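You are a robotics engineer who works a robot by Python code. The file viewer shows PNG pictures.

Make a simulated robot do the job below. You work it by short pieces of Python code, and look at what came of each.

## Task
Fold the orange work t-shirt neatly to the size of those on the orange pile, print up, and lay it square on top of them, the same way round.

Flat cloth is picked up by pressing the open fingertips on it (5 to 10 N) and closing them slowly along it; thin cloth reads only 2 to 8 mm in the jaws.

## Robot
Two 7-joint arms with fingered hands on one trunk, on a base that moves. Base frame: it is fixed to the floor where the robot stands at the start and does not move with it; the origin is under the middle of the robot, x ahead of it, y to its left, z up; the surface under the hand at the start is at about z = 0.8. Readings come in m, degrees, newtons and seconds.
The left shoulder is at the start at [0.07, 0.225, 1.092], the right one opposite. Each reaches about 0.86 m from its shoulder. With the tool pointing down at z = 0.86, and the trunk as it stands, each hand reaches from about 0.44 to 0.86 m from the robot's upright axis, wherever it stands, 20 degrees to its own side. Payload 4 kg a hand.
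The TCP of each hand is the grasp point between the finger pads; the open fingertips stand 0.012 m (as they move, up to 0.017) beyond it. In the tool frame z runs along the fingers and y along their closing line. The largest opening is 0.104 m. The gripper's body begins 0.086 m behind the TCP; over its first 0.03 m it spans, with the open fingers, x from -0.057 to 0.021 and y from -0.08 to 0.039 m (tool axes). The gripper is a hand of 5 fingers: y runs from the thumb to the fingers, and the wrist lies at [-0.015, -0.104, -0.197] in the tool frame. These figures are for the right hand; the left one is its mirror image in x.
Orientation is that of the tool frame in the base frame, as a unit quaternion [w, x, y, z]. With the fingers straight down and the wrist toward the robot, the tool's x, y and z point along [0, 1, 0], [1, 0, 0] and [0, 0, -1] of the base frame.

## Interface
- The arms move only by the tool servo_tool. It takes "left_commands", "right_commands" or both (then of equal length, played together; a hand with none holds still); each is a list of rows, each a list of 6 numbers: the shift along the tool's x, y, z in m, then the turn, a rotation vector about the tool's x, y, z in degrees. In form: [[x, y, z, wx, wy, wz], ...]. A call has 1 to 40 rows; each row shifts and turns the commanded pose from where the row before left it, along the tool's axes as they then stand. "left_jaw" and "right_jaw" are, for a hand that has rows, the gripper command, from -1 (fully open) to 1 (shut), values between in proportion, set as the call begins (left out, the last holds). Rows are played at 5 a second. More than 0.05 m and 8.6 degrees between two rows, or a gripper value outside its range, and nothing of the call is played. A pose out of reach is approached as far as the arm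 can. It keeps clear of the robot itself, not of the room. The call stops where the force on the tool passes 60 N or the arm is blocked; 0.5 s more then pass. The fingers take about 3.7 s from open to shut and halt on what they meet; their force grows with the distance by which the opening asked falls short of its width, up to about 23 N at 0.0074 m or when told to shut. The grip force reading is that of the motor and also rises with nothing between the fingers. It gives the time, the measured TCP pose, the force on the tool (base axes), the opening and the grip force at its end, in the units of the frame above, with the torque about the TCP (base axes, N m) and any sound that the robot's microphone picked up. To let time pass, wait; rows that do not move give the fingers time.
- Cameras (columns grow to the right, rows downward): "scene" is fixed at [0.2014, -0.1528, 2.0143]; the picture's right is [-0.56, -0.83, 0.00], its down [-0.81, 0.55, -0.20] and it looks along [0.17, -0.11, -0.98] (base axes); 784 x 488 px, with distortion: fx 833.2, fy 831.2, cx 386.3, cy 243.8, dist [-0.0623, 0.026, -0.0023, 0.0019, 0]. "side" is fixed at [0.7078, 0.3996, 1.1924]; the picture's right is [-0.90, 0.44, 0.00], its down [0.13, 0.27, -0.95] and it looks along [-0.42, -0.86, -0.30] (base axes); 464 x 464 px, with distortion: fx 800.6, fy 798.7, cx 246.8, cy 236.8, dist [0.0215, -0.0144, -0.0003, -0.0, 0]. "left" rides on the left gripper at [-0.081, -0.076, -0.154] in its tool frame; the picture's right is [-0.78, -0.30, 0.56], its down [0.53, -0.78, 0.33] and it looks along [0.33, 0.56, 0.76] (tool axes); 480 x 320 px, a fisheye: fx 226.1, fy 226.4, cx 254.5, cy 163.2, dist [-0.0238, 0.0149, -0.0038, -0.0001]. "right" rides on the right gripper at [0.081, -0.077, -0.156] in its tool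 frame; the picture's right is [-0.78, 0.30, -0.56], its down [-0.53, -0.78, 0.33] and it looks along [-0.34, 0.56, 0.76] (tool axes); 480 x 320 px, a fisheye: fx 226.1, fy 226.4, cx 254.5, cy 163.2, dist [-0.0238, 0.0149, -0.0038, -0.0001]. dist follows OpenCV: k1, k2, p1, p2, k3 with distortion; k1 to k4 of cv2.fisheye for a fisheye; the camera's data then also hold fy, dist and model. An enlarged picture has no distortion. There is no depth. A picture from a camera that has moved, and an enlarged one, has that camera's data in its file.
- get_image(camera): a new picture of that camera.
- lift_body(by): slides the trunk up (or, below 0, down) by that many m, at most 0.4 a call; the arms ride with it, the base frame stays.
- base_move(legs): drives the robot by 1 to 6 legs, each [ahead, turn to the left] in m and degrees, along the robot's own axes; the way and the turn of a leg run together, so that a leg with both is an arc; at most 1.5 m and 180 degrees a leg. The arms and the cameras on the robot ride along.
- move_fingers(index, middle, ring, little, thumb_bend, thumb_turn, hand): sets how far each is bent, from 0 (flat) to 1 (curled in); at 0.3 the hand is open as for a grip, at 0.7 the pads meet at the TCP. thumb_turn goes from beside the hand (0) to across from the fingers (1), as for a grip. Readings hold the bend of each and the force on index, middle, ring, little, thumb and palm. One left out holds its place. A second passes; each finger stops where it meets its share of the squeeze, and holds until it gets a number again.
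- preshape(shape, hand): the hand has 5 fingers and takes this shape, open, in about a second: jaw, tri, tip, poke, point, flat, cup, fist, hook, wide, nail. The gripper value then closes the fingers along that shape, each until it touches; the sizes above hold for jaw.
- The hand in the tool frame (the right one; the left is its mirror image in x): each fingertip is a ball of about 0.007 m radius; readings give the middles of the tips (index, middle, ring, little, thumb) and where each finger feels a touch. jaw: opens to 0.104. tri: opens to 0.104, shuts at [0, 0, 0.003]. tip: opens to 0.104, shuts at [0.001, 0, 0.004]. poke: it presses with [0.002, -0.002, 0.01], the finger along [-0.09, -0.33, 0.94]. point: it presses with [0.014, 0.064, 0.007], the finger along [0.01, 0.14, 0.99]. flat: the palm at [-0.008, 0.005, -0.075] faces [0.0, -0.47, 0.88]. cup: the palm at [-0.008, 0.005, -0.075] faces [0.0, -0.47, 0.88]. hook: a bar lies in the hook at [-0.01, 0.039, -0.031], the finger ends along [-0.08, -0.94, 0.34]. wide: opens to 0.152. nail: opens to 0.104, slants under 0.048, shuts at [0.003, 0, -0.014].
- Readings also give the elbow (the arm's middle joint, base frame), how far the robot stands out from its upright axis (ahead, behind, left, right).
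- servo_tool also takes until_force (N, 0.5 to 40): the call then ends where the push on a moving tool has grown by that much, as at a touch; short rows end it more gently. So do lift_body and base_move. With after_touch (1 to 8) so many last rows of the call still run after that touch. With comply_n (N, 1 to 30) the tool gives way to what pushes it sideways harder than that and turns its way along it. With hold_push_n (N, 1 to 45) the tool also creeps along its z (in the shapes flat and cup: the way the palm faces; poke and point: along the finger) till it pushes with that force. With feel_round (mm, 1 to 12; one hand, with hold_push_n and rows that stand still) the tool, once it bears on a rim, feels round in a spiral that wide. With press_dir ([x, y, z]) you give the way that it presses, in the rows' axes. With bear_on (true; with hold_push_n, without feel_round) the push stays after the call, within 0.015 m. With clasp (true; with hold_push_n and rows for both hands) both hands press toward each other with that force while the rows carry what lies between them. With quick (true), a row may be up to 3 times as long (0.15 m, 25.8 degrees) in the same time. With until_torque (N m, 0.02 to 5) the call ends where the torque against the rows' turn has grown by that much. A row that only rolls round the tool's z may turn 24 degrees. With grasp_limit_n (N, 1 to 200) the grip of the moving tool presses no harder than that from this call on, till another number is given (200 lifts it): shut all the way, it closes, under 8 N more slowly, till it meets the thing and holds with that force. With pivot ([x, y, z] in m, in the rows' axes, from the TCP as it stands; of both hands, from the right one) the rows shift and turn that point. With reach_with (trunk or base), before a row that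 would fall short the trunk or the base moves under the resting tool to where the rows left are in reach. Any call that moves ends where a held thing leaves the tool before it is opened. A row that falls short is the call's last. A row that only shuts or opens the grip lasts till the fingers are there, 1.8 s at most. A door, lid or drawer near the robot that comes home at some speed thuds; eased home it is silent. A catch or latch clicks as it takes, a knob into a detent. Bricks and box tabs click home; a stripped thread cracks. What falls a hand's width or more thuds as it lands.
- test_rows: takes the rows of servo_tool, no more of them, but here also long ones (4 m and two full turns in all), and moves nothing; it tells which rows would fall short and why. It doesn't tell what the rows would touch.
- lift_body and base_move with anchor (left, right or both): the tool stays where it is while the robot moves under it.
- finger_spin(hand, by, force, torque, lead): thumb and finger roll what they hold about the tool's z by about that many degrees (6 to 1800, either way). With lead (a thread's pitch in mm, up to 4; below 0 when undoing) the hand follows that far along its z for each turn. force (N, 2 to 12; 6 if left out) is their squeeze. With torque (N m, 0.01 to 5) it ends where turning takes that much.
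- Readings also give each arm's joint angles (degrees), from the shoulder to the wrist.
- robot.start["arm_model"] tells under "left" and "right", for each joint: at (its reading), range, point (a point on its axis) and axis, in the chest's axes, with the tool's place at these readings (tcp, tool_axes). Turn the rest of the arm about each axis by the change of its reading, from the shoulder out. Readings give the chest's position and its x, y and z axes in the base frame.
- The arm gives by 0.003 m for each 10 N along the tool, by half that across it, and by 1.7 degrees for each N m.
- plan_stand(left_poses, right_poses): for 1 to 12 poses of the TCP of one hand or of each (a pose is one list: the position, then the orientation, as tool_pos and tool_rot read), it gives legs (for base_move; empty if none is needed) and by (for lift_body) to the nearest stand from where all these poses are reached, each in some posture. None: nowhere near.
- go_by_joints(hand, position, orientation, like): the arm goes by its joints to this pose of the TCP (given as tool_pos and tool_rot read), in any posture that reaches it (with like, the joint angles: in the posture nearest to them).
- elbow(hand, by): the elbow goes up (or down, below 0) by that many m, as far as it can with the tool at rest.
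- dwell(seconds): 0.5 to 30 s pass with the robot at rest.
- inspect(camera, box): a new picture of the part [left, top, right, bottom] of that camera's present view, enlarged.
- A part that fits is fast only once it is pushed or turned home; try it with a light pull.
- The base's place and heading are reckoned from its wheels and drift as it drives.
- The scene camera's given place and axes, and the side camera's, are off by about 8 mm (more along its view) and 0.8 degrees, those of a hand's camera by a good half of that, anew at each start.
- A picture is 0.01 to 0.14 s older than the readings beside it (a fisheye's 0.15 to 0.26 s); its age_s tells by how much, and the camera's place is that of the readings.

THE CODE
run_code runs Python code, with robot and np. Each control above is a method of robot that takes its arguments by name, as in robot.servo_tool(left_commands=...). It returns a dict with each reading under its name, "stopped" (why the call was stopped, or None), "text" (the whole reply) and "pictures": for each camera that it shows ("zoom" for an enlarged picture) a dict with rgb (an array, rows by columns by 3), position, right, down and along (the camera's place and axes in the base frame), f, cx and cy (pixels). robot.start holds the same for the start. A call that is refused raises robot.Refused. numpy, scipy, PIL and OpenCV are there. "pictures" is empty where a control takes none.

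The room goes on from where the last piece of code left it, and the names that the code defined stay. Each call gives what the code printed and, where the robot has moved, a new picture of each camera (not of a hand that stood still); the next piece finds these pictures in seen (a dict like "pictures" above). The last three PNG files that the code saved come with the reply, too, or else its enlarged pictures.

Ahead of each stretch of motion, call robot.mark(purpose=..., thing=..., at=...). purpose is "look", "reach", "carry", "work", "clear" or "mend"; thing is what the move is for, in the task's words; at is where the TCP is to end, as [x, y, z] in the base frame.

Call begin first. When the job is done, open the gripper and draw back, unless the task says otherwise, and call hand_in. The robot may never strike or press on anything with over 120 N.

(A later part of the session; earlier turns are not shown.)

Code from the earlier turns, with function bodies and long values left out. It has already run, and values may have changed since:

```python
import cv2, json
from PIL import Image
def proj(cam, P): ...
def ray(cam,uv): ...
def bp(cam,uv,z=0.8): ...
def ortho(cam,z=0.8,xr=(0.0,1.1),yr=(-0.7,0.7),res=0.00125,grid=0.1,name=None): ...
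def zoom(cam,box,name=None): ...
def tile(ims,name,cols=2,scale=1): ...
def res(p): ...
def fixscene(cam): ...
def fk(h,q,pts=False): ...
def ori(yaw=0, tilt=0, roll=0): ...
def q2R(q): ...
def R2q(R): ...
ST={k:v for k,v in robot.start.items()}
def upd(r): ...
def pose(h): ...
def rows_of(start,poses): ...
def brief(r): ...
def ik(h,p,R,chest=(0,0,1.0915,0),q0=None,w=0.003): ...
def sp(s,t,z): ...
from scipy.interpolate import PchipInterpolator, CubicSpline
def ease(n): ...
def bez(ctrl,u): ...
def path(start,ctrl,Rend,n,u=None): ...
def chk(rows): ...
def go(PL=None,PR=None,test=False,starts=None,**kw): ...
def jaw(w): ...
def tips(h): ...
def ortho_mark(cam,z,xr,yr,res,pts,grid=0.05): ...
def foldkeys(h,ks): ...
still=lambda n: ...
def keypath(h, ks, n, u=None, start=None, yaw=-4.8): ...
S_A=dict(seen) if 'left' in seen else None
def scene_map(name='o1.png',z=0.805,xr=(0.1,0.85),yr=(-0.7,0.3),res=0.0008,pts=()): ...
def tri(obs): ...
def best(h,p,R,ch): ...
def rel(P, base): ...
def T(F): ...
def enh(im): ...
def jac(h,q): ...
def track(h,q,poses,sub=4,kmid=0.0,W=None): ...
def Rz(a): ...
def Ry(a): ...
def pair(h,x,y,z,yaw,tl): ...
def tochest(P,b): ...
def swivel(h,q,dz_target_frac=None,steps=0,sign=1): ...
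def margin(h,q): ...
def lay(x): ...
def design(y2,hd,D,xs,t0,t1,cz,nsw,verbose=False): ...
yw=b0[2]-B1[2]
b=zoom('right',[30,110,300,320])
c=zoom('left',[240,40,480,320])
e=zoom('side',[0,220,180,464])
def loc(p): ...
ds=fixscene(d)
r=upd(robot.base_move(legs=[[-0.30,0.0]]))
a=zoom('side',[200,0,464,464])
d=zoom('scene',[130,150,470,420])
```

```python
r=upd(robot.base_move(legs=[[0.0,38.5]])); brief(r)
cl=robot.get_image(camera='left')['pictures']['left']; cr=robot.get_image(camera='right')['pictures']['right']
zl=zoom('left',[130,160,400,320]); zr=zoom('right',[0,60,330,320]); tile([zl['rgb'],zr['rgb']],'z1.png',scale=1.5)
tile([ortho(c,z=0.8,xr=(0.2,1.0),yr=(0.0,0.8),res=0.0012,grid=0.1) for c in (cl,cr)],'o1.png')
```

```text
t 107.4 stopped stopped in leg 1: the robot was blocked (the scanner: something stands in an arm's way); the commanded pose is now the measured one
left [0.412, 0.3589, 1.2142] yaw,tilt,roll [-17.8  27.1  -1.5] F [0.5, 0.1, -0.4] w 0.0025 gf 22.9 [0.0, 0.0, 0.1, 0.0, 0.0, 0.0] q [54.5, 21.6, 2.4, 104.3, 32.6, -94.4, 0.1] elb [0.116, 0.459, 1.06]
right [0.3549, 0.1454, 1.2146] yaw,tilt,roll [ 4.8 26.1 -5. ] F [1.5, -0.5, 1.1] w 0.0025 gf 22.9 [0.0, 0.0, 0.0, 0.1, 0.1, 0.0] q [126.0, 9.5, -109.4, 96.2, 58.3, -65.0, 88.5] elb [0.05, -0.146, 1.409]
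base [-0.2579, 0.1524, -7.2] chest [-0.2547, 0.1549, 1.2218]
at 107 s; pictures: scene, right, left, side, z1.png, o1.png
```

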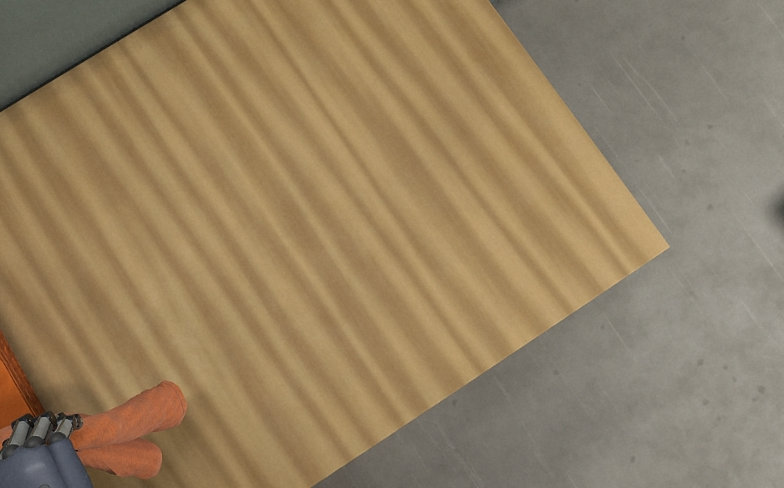

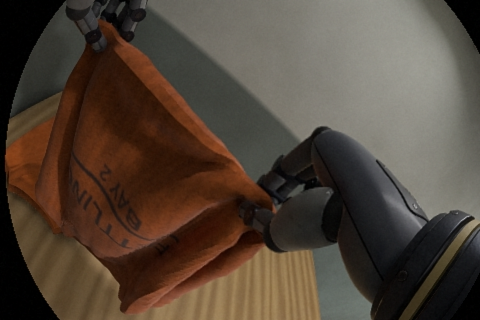

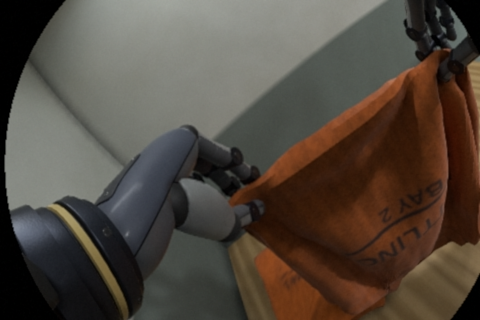

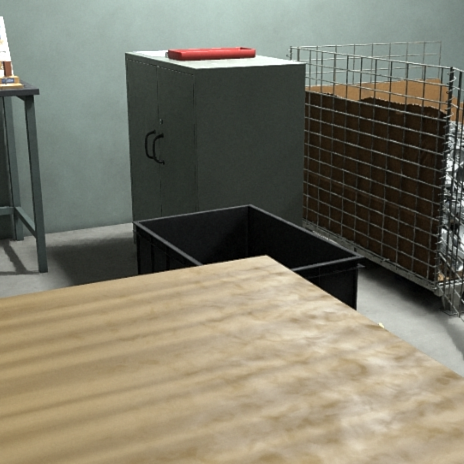

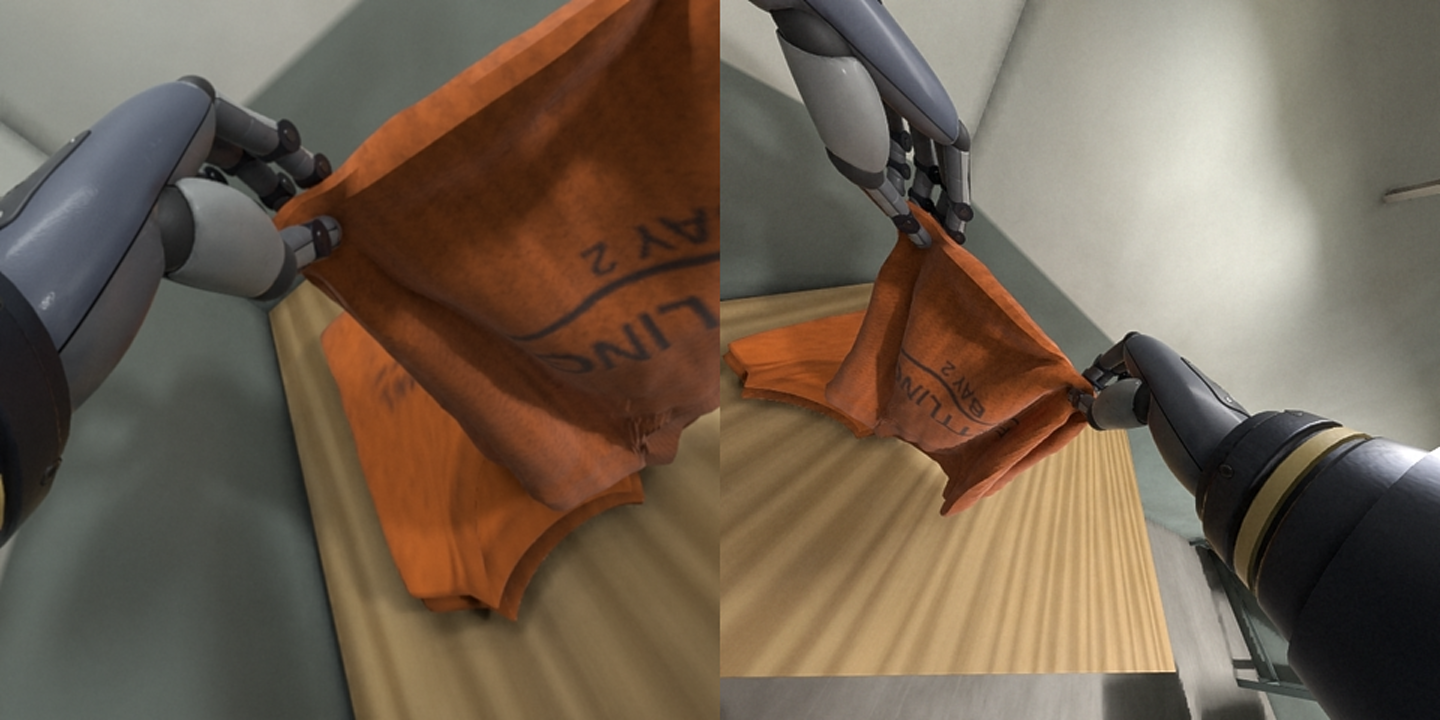

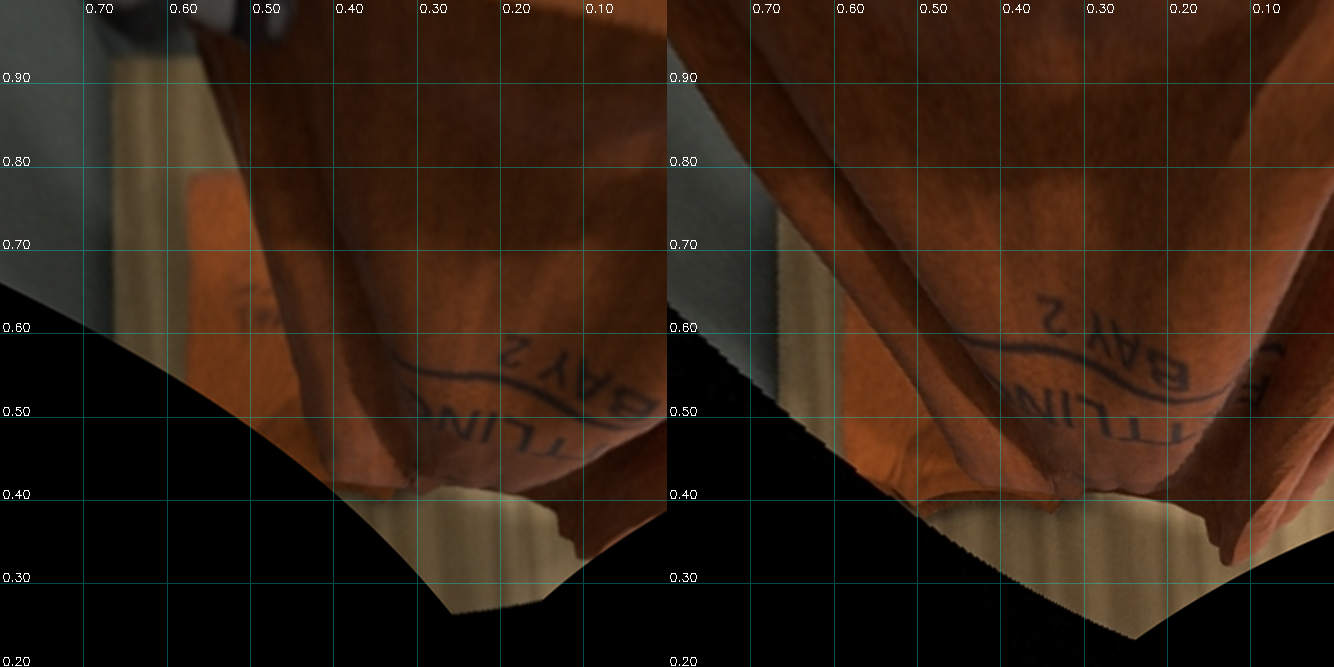

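```python
print(r['text'])
ZZ=[zoom('right',[0,0,120,320]),zoom('right',[0,100,60,240]),zoom('left',[0,100,240,320]),zoom('left',[100,240,380,320])]
for z in ZZ: print(z['position'],z['f'],z['cx'],z['cy'])
def enh(im,g=1.6): return np.clip(im.astype(float)*g,0,255).astype(np.uint8)
tile([enh(z['rgb']) for z in ZZ],'z1.png',scale=1.4)
```

```text
time_s: 107.4
left_tool_pos: [0.412, 0.3589, 1.2142]
left_tool_rot: [0.197, 0.787, 0.57, 0.128]
left_ft_force: [0.5, 0.1, -0.4]
left_moment: [-0.03, 0.16, -0.09]
left_grip_width: 0.0025
left_finger_force: 22.9
left_shape: jaw
left_bend: [0.65, 0.67, 0.71, 0.71, 0.68, 1.0]
left_finger forces: [0.0, 0.0, 0.1, 0.0, 0.0, 0.0]
left_fingertips: [[-0.011, 0.0114, 0.0053], [0.0122, 0.0101, 0.0055], [0.0277, 0.0037, 0.0009], [0.0434, 0.0041, -0.0128], [-0.002, -0.0058, 0.001]]
left_joint angles: [54.5, 21.6, 2.4, 104.3, 32.6, -94.4, 0.1]
left_elbow: [0.116, 0.459, 1.06]
right_tool_pos: [0.3549, 0.1454, 1.2146]
right_tool_rot: [0.184, 0.666, 0.71, 0.137]
right_ft_force: [1.5, -0.5, 1.1]
right_moment: [-0.08, 0.54, -0.04]
right_grip_width: 0.0025
right_finger_force: 22.9
right_shape: jaw
right_bend: [0.64, 0.7, 0.71, 0.71, 0.69, 1.0]
right_finger forces: [0.0, 0.0, 0.0, 0.1, 0.1, 0.0]
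right_fingertips: [[-0.0009, 0.0133, 0.0048], [-0.0125, 0.0068, 0.0038], [-0.0281, 0.001, -0.0005], [-0.0417, 0.0045, -0.012], [0.005, -0.0034, 0.0009]]
right_joint angles: [126.0, 9.5, -109.4, 96.2, 58.3, -65.0, 88.5]
right_elbow: [0.05, -0.146, 1.409]
trunk travel left (down, up): [-0.717, 0.223]
robot x, y, heading: [-0.2579, 0.1524, -7.2]
stands out: [0.67, 0.27, 0.41, 0.32]
chest position: [-0.2547, 0.1549, 1.2218]
chest axes: [[0.9925, -0.1225, -0.0004], [0.1225, 0.9925, -0.0001], [0.0004, 0.0001, 1.0]]
stops so far: 1
stopped in leg 1: the robot was blocked (the scanner: something stands in an arm's way); the commanded pose is now the measured one
[0.2126 0.2267 1.3133] 111.9 239.8 239.8
[0.2126 0.2267 1.3133] 111.9 239.8 239.8
[0.2565 0.3284 1.3188] 111.9 239.8 239.8
[0.2565 0.3284 1.3188] 260.2 275.6 54.0
at 107 s; pictures: z1.png
```

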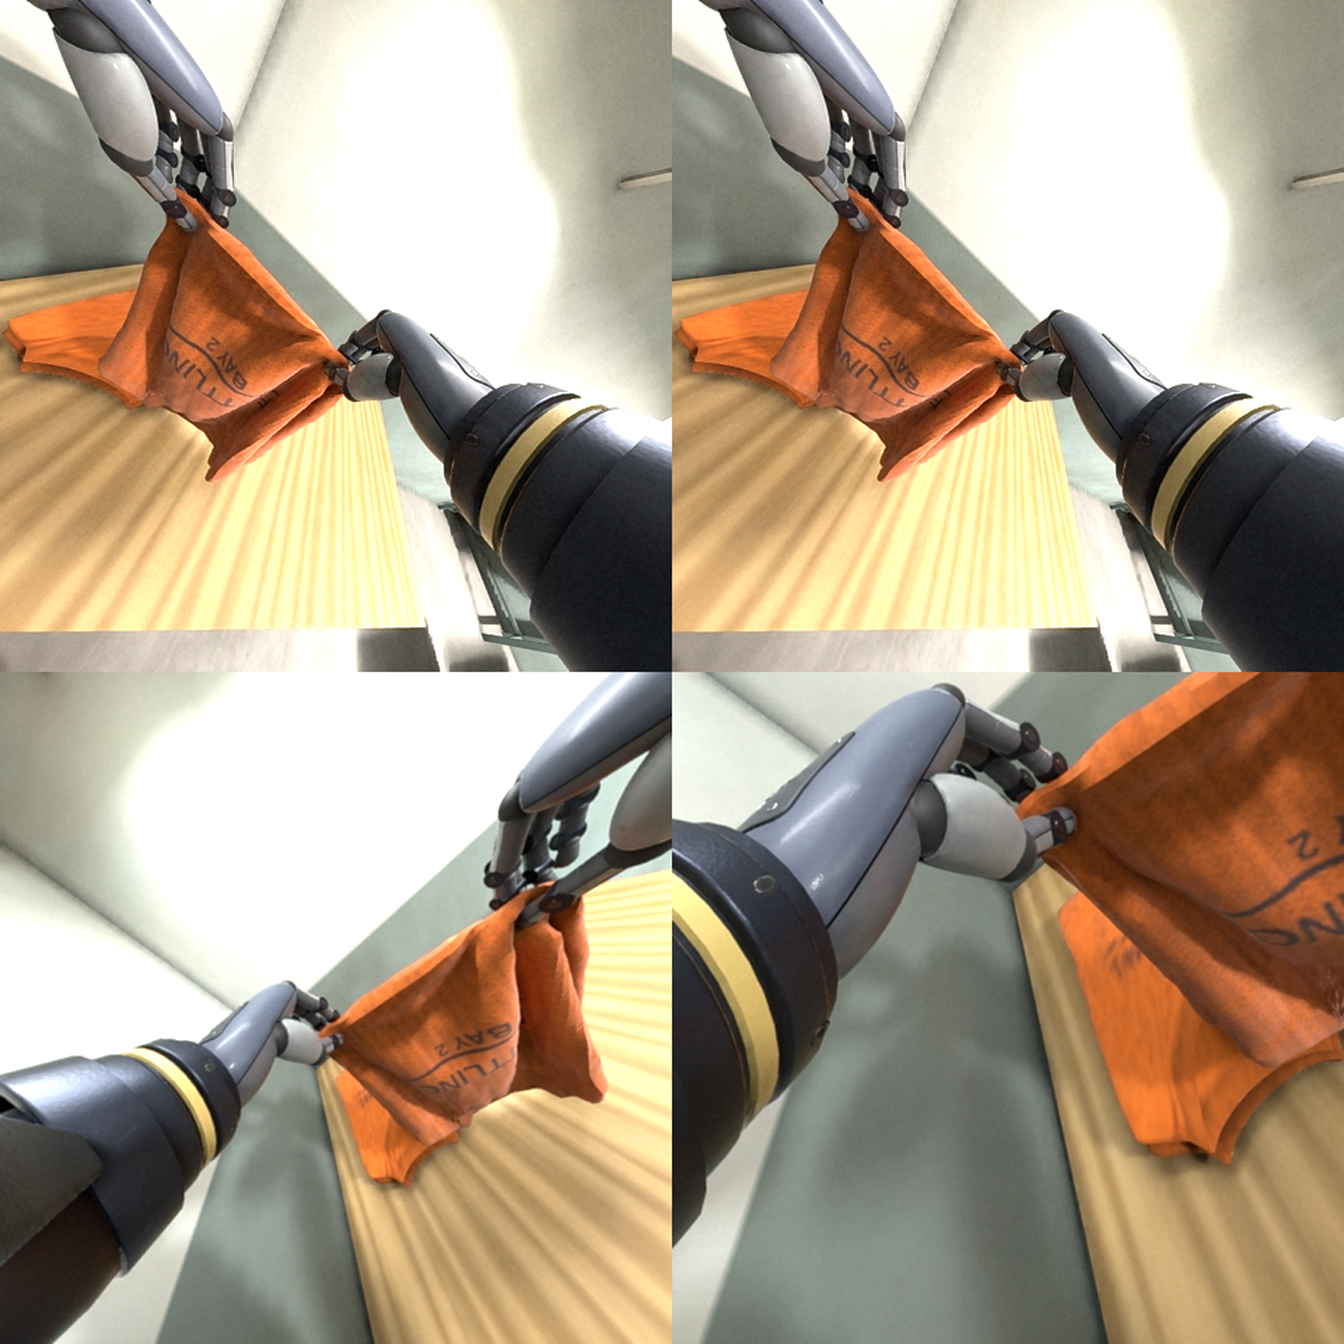

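```python
XS=[0.29,0.305,0.335,0.42,0.48,0.55,0.62,0.68,0.722]; ZS=[1.215,1.16,1.125,1.093,1.058,1.008,0.952,0.903,0.877]
def lay(x): return float(PchipInterpolator(XS,ZS)(np.clip(x,XS[0],XS[-1])))
def simulate(seq,verbose=True,q0=None):
    for h in ['left','right']:
        q=ST[h+'_joint angles'] if q0 is None else q0[h]
        for b,x,y,z,tl in seq:
            P=tochest(pair(h,x,y,z,0,tl),b); q,el=track(h,q,[P],sub=8)[-1]; ew=Rz(b[3])@el+b[:3]
            print(h[0],np.round(b,2),round(x,2),round(z,2),round(tl),q.round(0).astype(int),ew.round(2))
B1=np.array([-0.305,0.152,1.222,8]); B2=np.array([-0.003,0.195,1.222,8])
seq=[(B1,x,0.42,lay(x),25) for x in (0.29,0.305,0.335,0.42,0.48)]+[(B1+(B2-B1)*u,0.48,0.42,lay(0.48),25) for u in (0.25,0.5,0.75,1)]+[(B2,x,0.42,lay(x),tl) for x,tl in ((0.52,22),(0.56,19),(0.62,14),(0.68,6),(0.73,0))]
simulate(seq)
# where the right fingertips are seen by the scene camera, against where the arm says they are
sc=fixscene(zoom('scene',[0,370,190,488])); im=sc['rgb'].copy()
for p in tips('right'):
    uv=proj(sc,p[None])[0]; cv2.circle(im,(int(uv[0]),int(uv[1])),5,(0,255,0),1)
Image.fromarray(im).save('z1.png')
```

```text
l [-0.3   0.15  1.22  8.  ] 0.29 1.22 25 [ 55  22   3 103  33 -93  -1] [-0.03  0.54  1.06]
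l [-0.3   0.15  1.22  8.  ] 0.3 1.16 25 [ 47  21   3 103  32 -86  -3] [-0.05  0.54  1.03]
l [-0.3   0.15  1.22  8.  ] 0.34 1.12 25 [ 45  19   2  97  30 -79  -6] [-0.05  0.52  1.02]
l [-0.3   0.15  1.22  8.  ] 0.42 1.09 25 [ 53  15  -2  74  28 -65 -11] [-0.01  0.51  1.05]
l [-0.3   0.15  1.22  8.  ] 0.48 1.06 25 [ 61  12  -4  52  29 -51 -18] [0.01 0.49 1.08]
l [-0.23  0.16  1.22  8.  ] 0.48 1.06 25 [ 47  15  -2  80  28 -63 -10] [0.04 0.51 1.02]
l [-0.15  0.17  1.22  8.  ] 0.48 1.06 25 [ 36  18   0 100  28 -71  -5] [0.07 0.53 0.98]
l [-0.08  0.18  1.22  8.  ] 0.48 1.06 25 [ 26  20   4 117  30 -78  -1] [0.09 0.55 0.95]
l [-0.    0.2   1.22  8.  ] 0.48 1.06 25 [ 16  21  10 132  32 -83   2] [0.12 0.56 0.93]
l [-0.    0.2   1.22  8.  ] 0.52 1.03 22 [ 19  20   5 123  29 -80   1] [0.14 0.56 0.94]
l [-0.    0.2   1.22  8.  ] 0.56 1.0 19 [ 23  19   1 113  27 -76  -1] [0.16 0.55 0.94]
l [-0.    0.2   1.22  8.  ] 0.62 0.95 14 [ 30  16  -4  95  24 -70  -4] [0.2  0.54 0.96]
l [-0.    0.2   1.22  8.  ] 0.68 0.9 6 [ 42  12  -8  70  23 -65  -7] [0.25 0.53 0.99]
l [-0.    0.2   1.22  8.  ] 0.73 0.88 0 [ 57   8 -10  38  23 -57 -12] [0.31 0.51 1.06]
r [-0.3   0.15  1.22  8.  ] 0.29 1.22 25 [ 125    8 -109   94   59  -64   87] [ 0.07 -0.05  1.41]
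r [-0.3   0.15  1.22  8.  ] 0.3 1.16 25 [ 120    7 -113   94   52  -63   93] [ 0.08 -0.04  1.38]
r [-0.3   0.15  1.22  8.  ] 0.34 1.12 25 [ 116    6 -116   89   47  -59   93] [ 0.1  -0.04  1.36]
r [-0.3   0.15  1.22  8.  ] 0.42 1.09 25 [ 107    2 -119   69   48  -47   85] [ 0.11 -0.01  1.31]
r [-0.3   0.15  1.22  8.  ] 0.48 1.06 25 [  99   -4 -120   48   53  -36   74] [0.11 0.02 1.26]
r [-0.23  0.16  1.22  8.  ] 0.48 1.06 25 [ 108    3 -124   75   43  -47   95] [ 0.19 -0.01  1.31]
r [-0.15  0.17  1.22  8.  ] 0.48 1.06 25 [ 113    6 -124   94   38  -58  105] [ 0.26 -0.02  1.34]
r [-0.08  0.18  1.22  8.  ] 0.48 1.06 25 [ 116    7 -122  110   37  -69  113] [ 0.32 -0.01  1.36]
r [-0.    0.2   1.22  8.  ] 0.48 1.06 25 [ 118    6 -119  122   39  -81  120] [0.39 0.01 1.37]
r [-0.    0.2   1.22  8.  ] 0.52 1.03 22 [ 114    8 -123  115   37  -73  117] [ 0.4  -0.    1.35]
r [-0.    0.2   1.22  8.  ] 0.56 1.0 19 [ 110    8 -125  107   36  -64  113] [ 0.41 -0.01  1.32]
r [-0.    0.2   1.22  8.  ] 0.62 0.95 14 [ 104    8 -128   91   39  -51  106] [ 0.42 -0.    1.29]
r [-0.    0.2   1.22  8.  ] 0.68 0.9 6 [  97    3 -132   68   58  -34   88] [0.42 0.03 1.25]
r [-0.    0.2   1.22  8.  ] 0.73 0.88 0 [  87   -4 -130   39   93  -30   48] [0.42 0.06 1.19]
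at 107 s; pictures: z1.png
```

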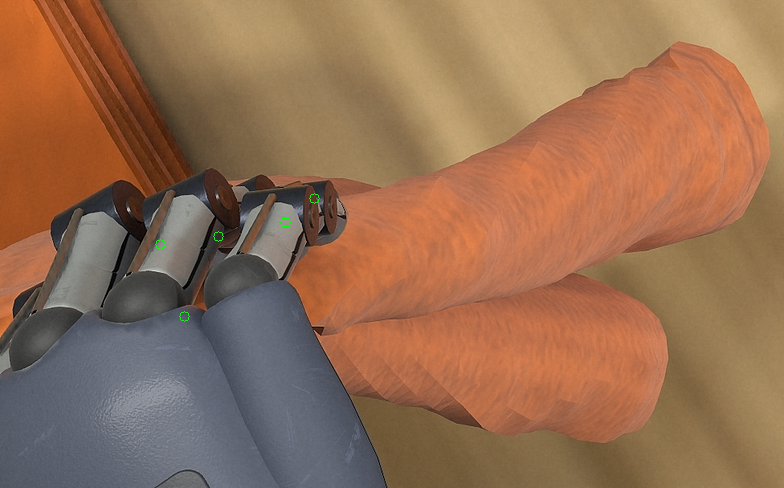

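```python
robot.mark(purpose='carry',thing='folded orange work t-shirt to the front of the orange pile',at=[0.29,0.525,1.215])
r=upd(robot.base_move(legs=[[-0.055,15.0]])); brief(r)
cl=robot.get_image(camera='left')['pictures']['left']; cr=robot.get_image(camera='right')['pictures']['right']
zl=zoom('left',[100,160,400,320]); zr=zoom('right',[0,60,330,320]); tile([enh(zl['rgb']),enh(zr['rgb'])],'z1.png',scale=1.5)
tile([enh(ortho(c,z=0.8,xr=(0.1,1.0),yr=(0.0,0.8),res=0.0012,grid=0.1)) for c in (zl,zr)],'o1.png')
```

```text
t 109.0 stopped stopped in leg 1: the robot was blocked (the scanner: something stands in an arm's way); the commanded pose is now the measured one
left [0.412, 0.359, 1.2142] yaw,tilt,roll [-17.8  27.1  -1.5] F [0.6, 0.1, -0.3] w 0.0025 gf 22.4 [0.0, 0.0, 0.0, 0.0, 0.0, 0.0] q [54.5, 21.6, 2.4, 104.3, 32.6, -94.4, 0.1] elb [0.116, 0.459, 1.06]
right [0.3549, 0.1455, 1.2146] yaw,tilt,roll [ 4.8 26.1 -5. ] F [1.5, -0.5, 1.0] w 0.0025 gf 23.3 [0.0, 0.0, 0.0, 0.1, 0.0, 0.0] q [126.0, 9.5, -109.4, 96.2, 58.3, -65.0, 88.5] elb [0.05, -0.145, 1.409]
base [-0.2579, 0.1524, -7.2] chest [-0.2547, 0.1549, 1.2218]
at 109 s; pictures: scene, side, z1.png, o1.png
```

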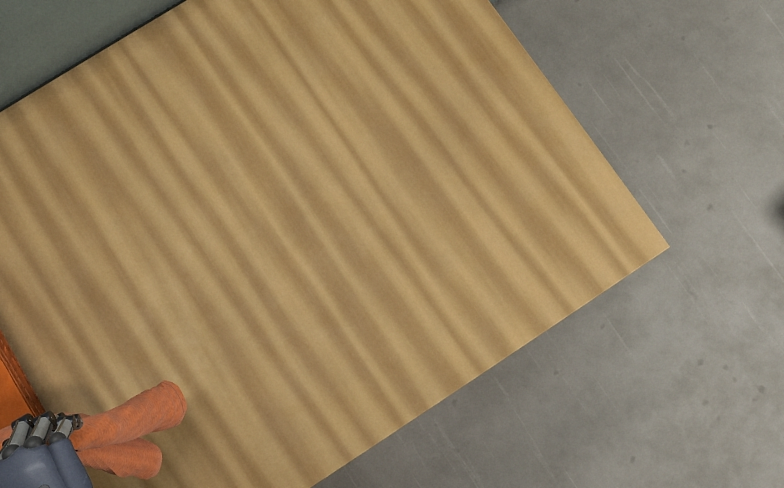

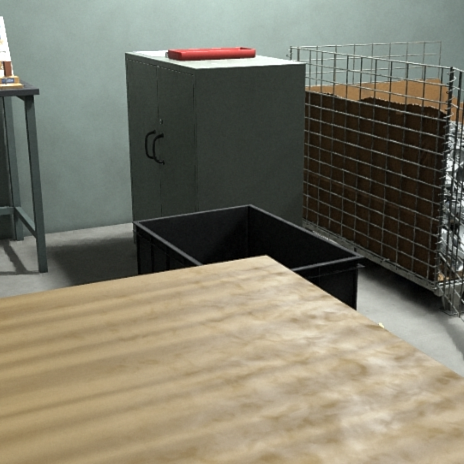

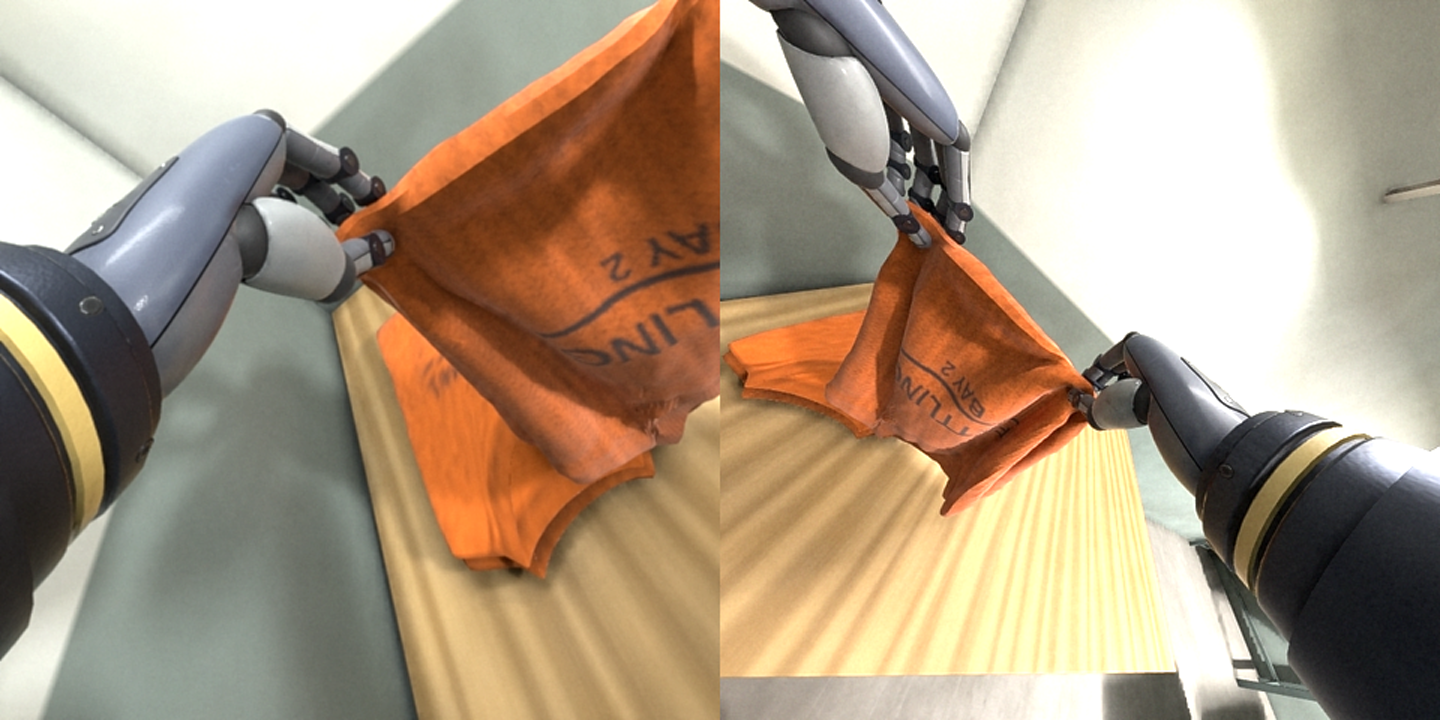

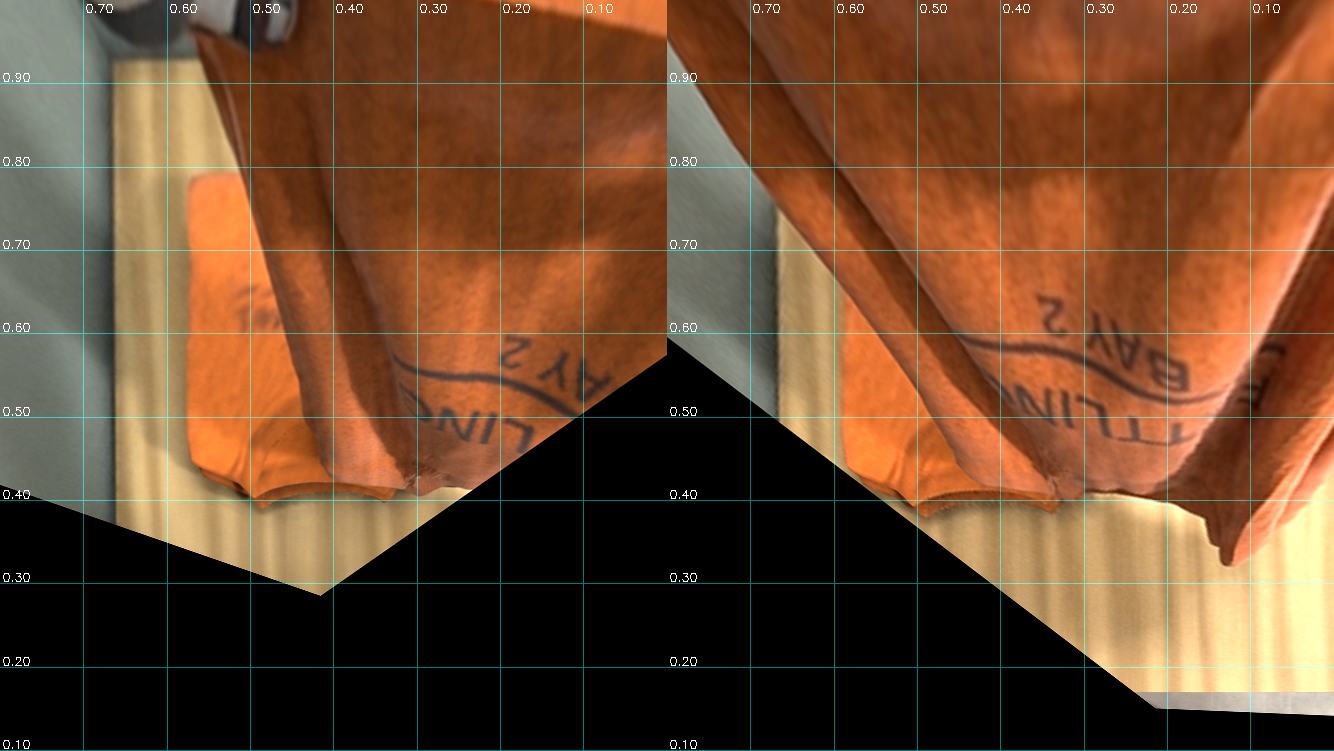

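```python
zc=zoom('left',[240,110,480,320]); cA=dict(zc)
for k in ['position','right','down','along']: cA[k]=S_A['left'][k]
for n,uv in [('table corner',(17,381)),('edge a',(53,382)),('edge b',(0,455)),('skirt a',(165,355)),('skirt b',(225,479))]:
    dd=ray(cA,[uv])[0]; o=cA['position']; print(n,'on y=0.665:',(o+dd*(0.665-o[1])/dd[1]).round(2),'on z=0:',(o+dd*(0-o[2])/dd[2]).round(2))
r=upd(robot.base_move(legs=[[-0.055,0.0],[0.0,15.0]])); brief(r)
```

```text
table corner on y=0.665: [0.14 0.66 0.71] on z=0: [-0.16  1.59  0.  ]
edge a on y=0.665: [0.09 0.66 0.61] on z=0: [-0.19  1.32  0.  ]
edge b on y=0.665: [0.09 0.66 0.77] on z=0: [-0.38  1.79  0.  ]
skirt a on y=0.665: [-0.18  0.66 -0.02] on z=0: [-0.17  0.66  0.  ]
skirt b on y=0.665: [-0.5   0.66 -0.09] on z=0: [-0.44  0.62  0.  ]
t 111.7 stopped stopped in leg 1: the robot was blocked (the scanner: something stands in an arm's way); the commanded pose is now the measured one
left [0.3997, 0.3606, 1.2142] yaw,tilt,roll [-17.8  27.1  -1.5] F [0.9, -0.7, 0.7] w 0.0025 gf 22.9 [0.0, 0.0, 0.0, 0.1, 0.1, 0.0] q [54.5, 21.6, 2.4, 104.3, 32.6, -94.4, 0.1] elb [0.104, 0.46, 1.06]
right [0.3425, 0.1471, 1.2147] yaw,tilt,roll [ 4.8 26.1 -5. ] F [1.1, -0.3, 0.8] w 0.0025 gf 22.6 [0.0, 0.0, 0.1, 0.1, 0.0, 0.1] q [126.0, 9.5, -109.4, 96.2, 58.3, -65.0, 88.5] elb [0.038, -0.144, 1.409]
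base [-0.2665, 0.1555, -7.4] chest [-0.2671, 0.1564, 1.2218]
at 112 s; pictures: scene, right, left, side, 221_zoom.png
```

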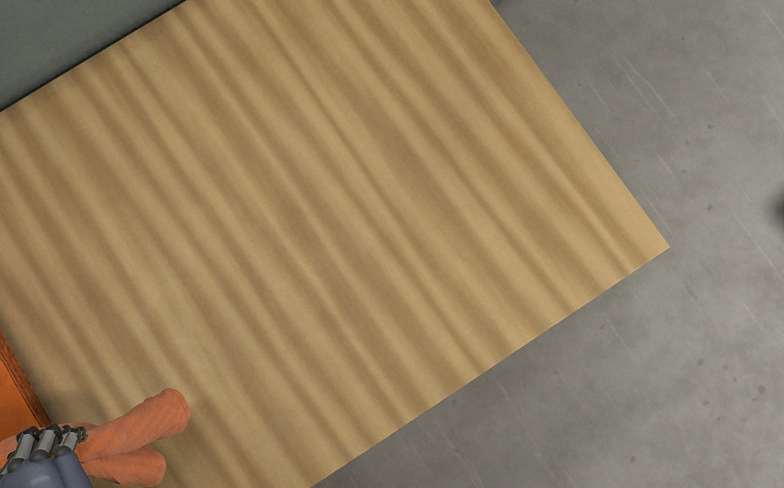

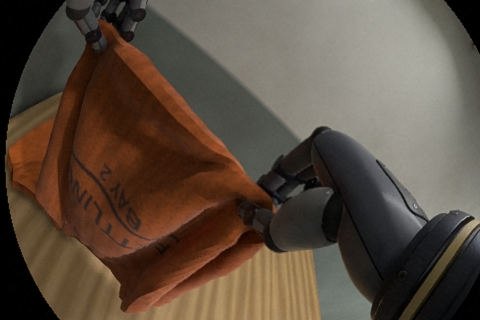

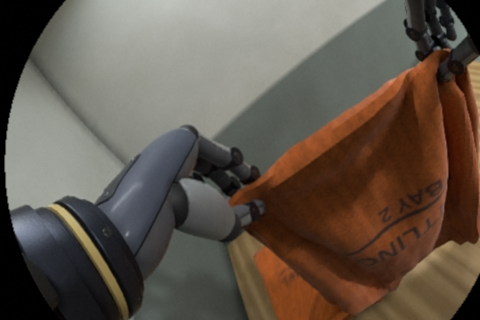

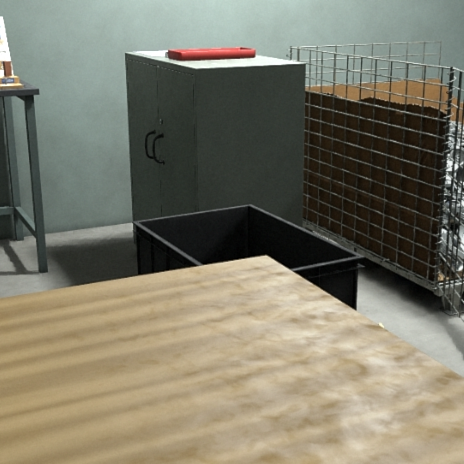

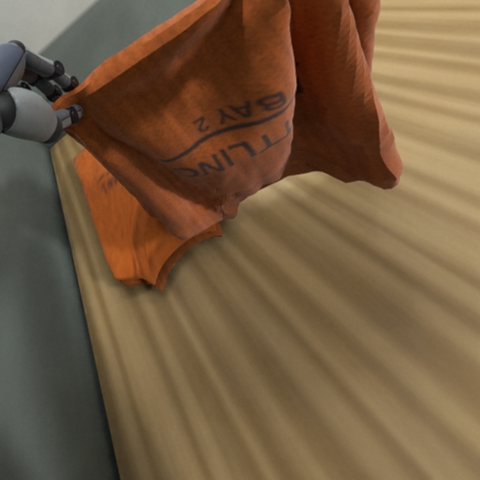

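```python
def cur_pair():
    l,r_=pose('left'),pose('right'); c_=(l[0]+r_[0])/2; dd=l[0]-r_[0]; y_=np.degrees(np.arctan2(dd[1],dd[0]))-90
    return c_,y_
def chest():
    ax=ST['chest axes'][0]; return np.r_[ST['chest position'],np.degrees(np.arctan2(ax[1],ax[0]))]
def pairpath(a,b,n,u=None):
    u=ease(n) if u is None else u; a=np.array(a,float); b=np.array(b,float)
    return {h:[pair(h,*(a+(b-a)*k)) for k in u] for h in ['left','right']}
def predict(PP,step=3,b=None,q0=None):
    b=chest() if b is None else b; out={}
    for h in PP:
        o=track(h,ST[h+'_joint angles'] if q0 is None else q0[h],[tochest(P,b) for P in PP[h]],sub=4); out[h]=o[-1][0]
        for i in list(range(0,len(o)-1,step))+[len(o)-1]:
            PPt=fk(h,o[i][0],True)[2]
            print(h[0],i,o[i][0].round(0).astype(int),'elbow',(Rz(b[3])@o[i][1]+b[:3]).round(3),'wrist',(Rz(b[3])@PPt[5]+b[:3]).round(2))
    return out
c_,y_=cur_pair(); print(c_,y_,chest())
PP=pairpath([*c_,y_,25],[0.36,0.08,1.205,12,15],16); predict(PP,4)
print([l[:300] for l in T(PP).split('\n') if 'fingertips' not in l])
p,R=PP['left'][-1]; cam={'position':p+R@np.array([-0.081,-0.076,-0.154]),'right':R@np.array([-0.78,-0.30,0.56]),'down':R@np.array([0.53,-0.78,0.33]),'along':R@np.array([0.33,0.56,0.76]),'f':111.9,'cx':239.8,'cy':239.8}
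print(cam['position'],proj(cam,np.array([[0.1,0.55,1.06],[0.0,0.6,1.06],[0.15,0.6,1.3],[0.1,0.6,0.85],[-0.1,0.6,1.0]])).round(0))
```

```text
[0.3711  0.25385 1.21445] -14.998209068743577 [-0.2671      0.1564      1.2218     -7.02481297]
l 0 [ 54  21   2 105  32 -94   1] elbow [0.104 0.459 1.059] wrist [0.23 0.43 1.34]
l 4 [ 55  18  -4 109  23 -99   9] elbow [0.11  0.439 1.06 ] wrist [0.22 0.38 1.35]
l 8 [  59   11  -16  111    8 -109   23] elbow [0.123 0.392 1.071] wrist [0.19 0.28 1.35]
l 12 [  63    3  -25  107   -3 -118   32] elbow [0.131 0.344 1.088] wrist [0.18 0.2  1.36]
l 15 [  64    1  -27  105   -6 -120   35] elbow [0.131 0.33  1.093] wrist [0.18 0.18 1.36]
r 0 [ 126   10 -109   96   58  -64   88] elbow [ 0.038 -0.146  1.409] wrist [0.16 0.13 1.35]
r 4 [ 125   18 -110   98   60  -56   79] elbow [ 0.028 -0.193  1.399] wrist [0.18 0.07 1.35]
r 8 [ 123   30 -111   95   73  -42   53] elbow [ 0.005 -0.254  1.378] wrist [ 0.21 -0.02  1.36]
r 12 [ 119   36 -108   87   95  -39   20] elbow [-0.004 -0.284  1.351] wrist [ 0.24 -0.1   1.36]
r 15 [ 117   37 -106   84  101  -40   11] elbow [-0.003 -0.289  1.341] wrist [ 0.25 -0.12  1.36]
['every row is in reach']
[0.23222292 0.09278495 1.33180151] [[150. 429.]
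 [106. 522.]
 [ -7. 418.]
 [206. 401.]
 [101. 651.]]
at 112 s; pictures: scene, side
```

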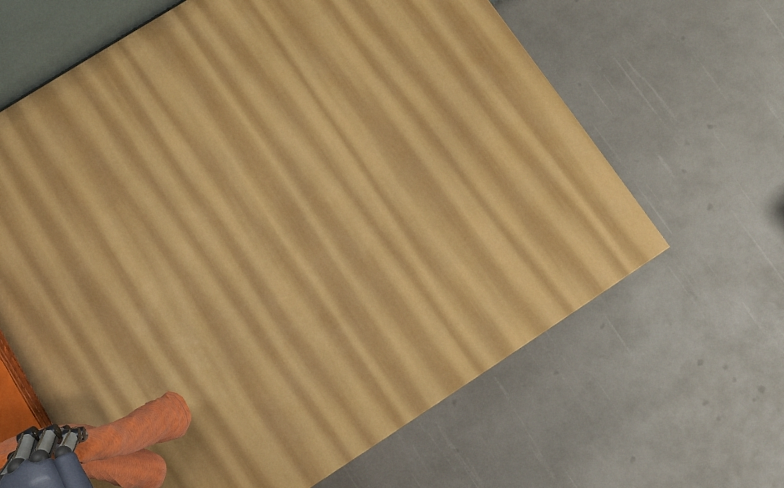

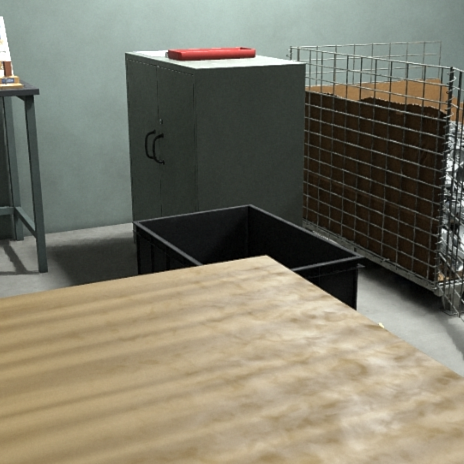

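```python
def lcam(P):
    p,R=P; return {'position':p+R@np.array([-0.081,-0.076,-0.154]),'right':R@np.array([-0.78,-0.30,0.56]),'down':R@np.array([0.53,-0.78,0.33]),'along':R@np.array([0.33,0.56,0.76]),'f':111.9,'cx':239.8,'cy':239.8}
TG=np.array([[0.1,0.55,1.06],[0.0,0.6,1.06],[0.15,0.6,1.25]])
for cz in [1.222,1.42]:
  for tgt in [(0.42,0.12,1.185,10,12),(0.45,0.12,1.185,20,12),(0.36,0.12,1.185,15,20),(0.40,0.12,1.2,15,0),(0.36,0.12,1.2,15,0)]:
    b=chest(); b[2]=cz; PP=pairpath([*c_,y_,25],tgt,10); o=track('left',ST['left_joint angles'],[tochest(P,b) for P in PP['left']],sub=6); q,el=o[-1]
    cam=lcam(PP['left'][-1]); ew=Rz(b[3])@el+b[:3]
    print(cz,tgt,q.round(0).astype(int),'elbow',ew.round(2),'px',proj(cam,TG).round(0).astype(int).tolist(),'elbow px',proj(cam,ew[None]).round(0).astype(int).tolist())
```

```text
1.222 (0.42, 0.12, 1.185, 10, 12) [  63    5  -21   95    0 -109   29] elbow [0.13 0.36 1.09] px [[135, 519], [68, 699], [-60, 553]] elbow px [[205, 580]]
1.222 (0.45, 0.12, 1.185, 20, 12) [  66    2  -23   89   -8 -110   36] elbow [0.14 0.34 1.1 ] px [[138, 448], [93, 535], [12, 438]] elbow px [[180, 532]]
1.222 (0.36, 0.12, 1.185, 15, 20) [  57    5  -27  114  -10 -117   34] elbow [0.12 0.36 1.06] px [[143, 428], [88, 529], [42, 386]] elbow px [[205, 462]]
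1.222 (0.4, 0.12, 1.2, 15, 0) [  70    3  -20   90    3 -122   34] elbow [0.15 0.34 1.13] px [[173, 407], [151, 471], [53, 433]] elbow px [[215, 430]]
1.222 (0.36, 0.12, 1.2, 15, 0) [  68    3  -21   99    4 -129   36] elbow [0.14 0.35 1.12] px [[176, 383], [156, 440], [69, 396]] elbow px [[219, 389]]
1.42 (0.42, 0.12, 1.185, 10, 12) [ 34  -4 -12  98 -17 -85  23] elbow [0.02 0.32 1.16] px [[135, 519], [68, 699], [-60, 553]] elbow px [[-10000, -10000]]
1.42 (0.45, 0.12, 1.185, 20, 12) [ 36  -8 -13  93 -28 -86  31] elbow [0.03 0.3  1.17] px [[138, 448], [93, 535], [12, 438]] elbow px [[-4278, 20149]]
1.42 (0.36, 0.12, 1.185, 15, 20) [ 20  -8 -17 115 -32 -83  25] elbow [-0.05  0.3   1.12] px [[143, 428], [88, 529], [42, 386]] elbow px [[-10000, -10000]]
1.42 (0.4, 0.12, 1.2, 15, 0) [  40   -3  -13   97  -13 -102   28] elbow [0.05 0.32 1.18] px [[173, 407], [151, 471], [53, 433]] elbow px [[184, 747]]
1.42 (0.36, 0.12, 1.2, 15, 0) [  35   -3  -15  107  -14 -107   28] elbow [0.03 0.32 1.16] px [[176, 383], [156, 440], [69, 396]] elbow px [[204, 614]]
at 112 s; pictures: none, as the robot has not moved
```

```python
robot.mark(purpose='look',thing='what stands beside the left arm at the wall',at=[0.36,0.225,1.205])
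PP=pairpath([*c_,y_,25],[0.40,0.12,1.205,-6,25],12); predict({'left':PP['left']},4)
t=T(PP); print(t.split('\n')[0])
if 'every row' in t:
    r=go(PP['left'],PP['right'])
    if not r['stopped']:
        r=upd(robot.lift_body(by=0.2,anchor='both')); brief(r)
        c_,y_=cur_pair(); PP=pairpath([*c_,y_,25],[0.38,0.12,1.205,16,7],10); predict({'left':PP['left']},4)
        t=T(PP); print(t.split('\n')[0])
        if 'every row' in t and not r['stopped']:
            r=go(PP['left'],PP['right'])
            W1=zoom('left',[0,100,240,320]); Image.fromarray(cv2.resize(enh(W1['rgb'],1.4),None,fx=2.4,fy=2.4,interpolation=cv2.INTER_CUBIC)).save('z1.png')
```

```text
l 0 [ 54  21   2 105  32 -94   1] elbow [0.104 0.459 1.059] wrist [0.23 0.43 1.34]
l 4 [ 55  17  -4 106  24 -94   7] elbow [0.11  0.432 1.058] wrist [0.23 0.38 1.34]
l 8 [ 57  10 -13 104  12 -94  15] elbow [0.117 0.392 1.06 ] wrist [0.23 0.3  1.33]
l 11 [ 57   8 -15 103   9 -94  17] elbow [0.119 0.379 1.062] wrist [0.23 0.28 1.33]
every row is in reach
t 115.6 stopped None
left [0.4107, 0.2298, 1.2054] yaw,tilt,roll [-8.6 27.2 -1.3] F [-0.9, 0.6, 0.1] w 0.0025 gf 22.6 [0.0, 0.0, 0.0, 0.1, 0.0, 0.0] q [59.4, 14.1, -20.7, 103.4, 13.6, -92.7, 23.2] elb [0.123, 0.409, 1.074]
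right [0.3885, 0.0108, 1.2049] yaw,tilt,roll [14.1 26.2 -5.1] F [2.2, -1.0, 2.0] w 0.0025 gf 23.0 [0.0, 0.0, 0.0, 0.0, 0.0, 0.1] q [123.3, 30.7, -115.0, 96.9, 57.4, -42.8, 68.3] elb [0.003, -0.258, 1.376]
base [-0.2665, 0.1555, -7.4] chest [-0.2671, 0.1563, 1.2217]
t 119.2 stopped None
left [0.4108, 0.2289, 1.2044] yaw,tilt,roll [-8.5 27.2 -1.2] F [-0.3, -0.7, 0.3] w 0.0025 gf 23.1 [0.0, 0.0, 0.0, 0.0, 0.0, 0.1] q [33.2, 17.7, -24.5, 104.6, 3.6, -68.2, 28.6] elb [0.028, 0.44, 1.165]
right [0.388, 0.011, 1.204] yaw,tilt,roll [14.  26.3 -5.1] F [0.8, -1.1, 0.8] w 0.0025 gf 23.4 [0.0, 0.0, 0.0, 0.0, 0.0, 0.0] q [98.2, 31.0, -116.1, 98.8, 19.4, -44.4, 90.9] elb [0.044, -0.264, 1.453]
base [-0.2665, 0.1555, -7.4] chest [-0.2672, 0.1563, 1.4201]
l 0 [ 33  18 -24 105   3 -69  29] elbow [0.029 0.439 1.165] wrist [0.23 0.27 1.33]
l 4 [ 35  12 -25 107  -4 -87  35] elbow [0.038 0.408 1.166] wrist [0.22 0.24 1.36]
l 8 [  38    7  -26  106   -9 -102   40] elbow [0.048 0.377 1.172] wrist [0.21 0.22 1.38]
l 9 [  38    7  -26  106   -9 -103   40] elbow [0.049 0.375 1.172] wrist [0.21 0.22 1.38]
every row is in reach
t 123.1 stopped None
left [0.3496, 0.2262, 1.2057] yaw,tilt,roll [13.4  9.1 -2.3] F [0.8, 0.3, 1.2] w 0.0025 gf 23.1 [0.0, 0.0, 0.0, 0.0, 0.1, 0.0] q [40.6, 12.2, -30.6, 106.5, -2.6, -103.3, 46.5] elb [0.06, 0.403, 1.187]
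right [0.4103, 0.0143, 1.2056] yaw,tilt,roll [34.7  8.9  1.1] F [2.5, -0.1, -1.6] w 0.0025 gf 22.4 [0.1, 0.0, 0.0, 0.0, 0.0, 0.0] q [75.8, 27.1, -72.4, 73.3, 74.3, -50.7, 2.0] elb [0.05, -0.244, 1.354]
base [-0.2665, 0.1555, -7.4] chest [-0.2671, 0.1562, 1.4221]
at 123 s; pictures: scene, right, left, side, z1.png
```

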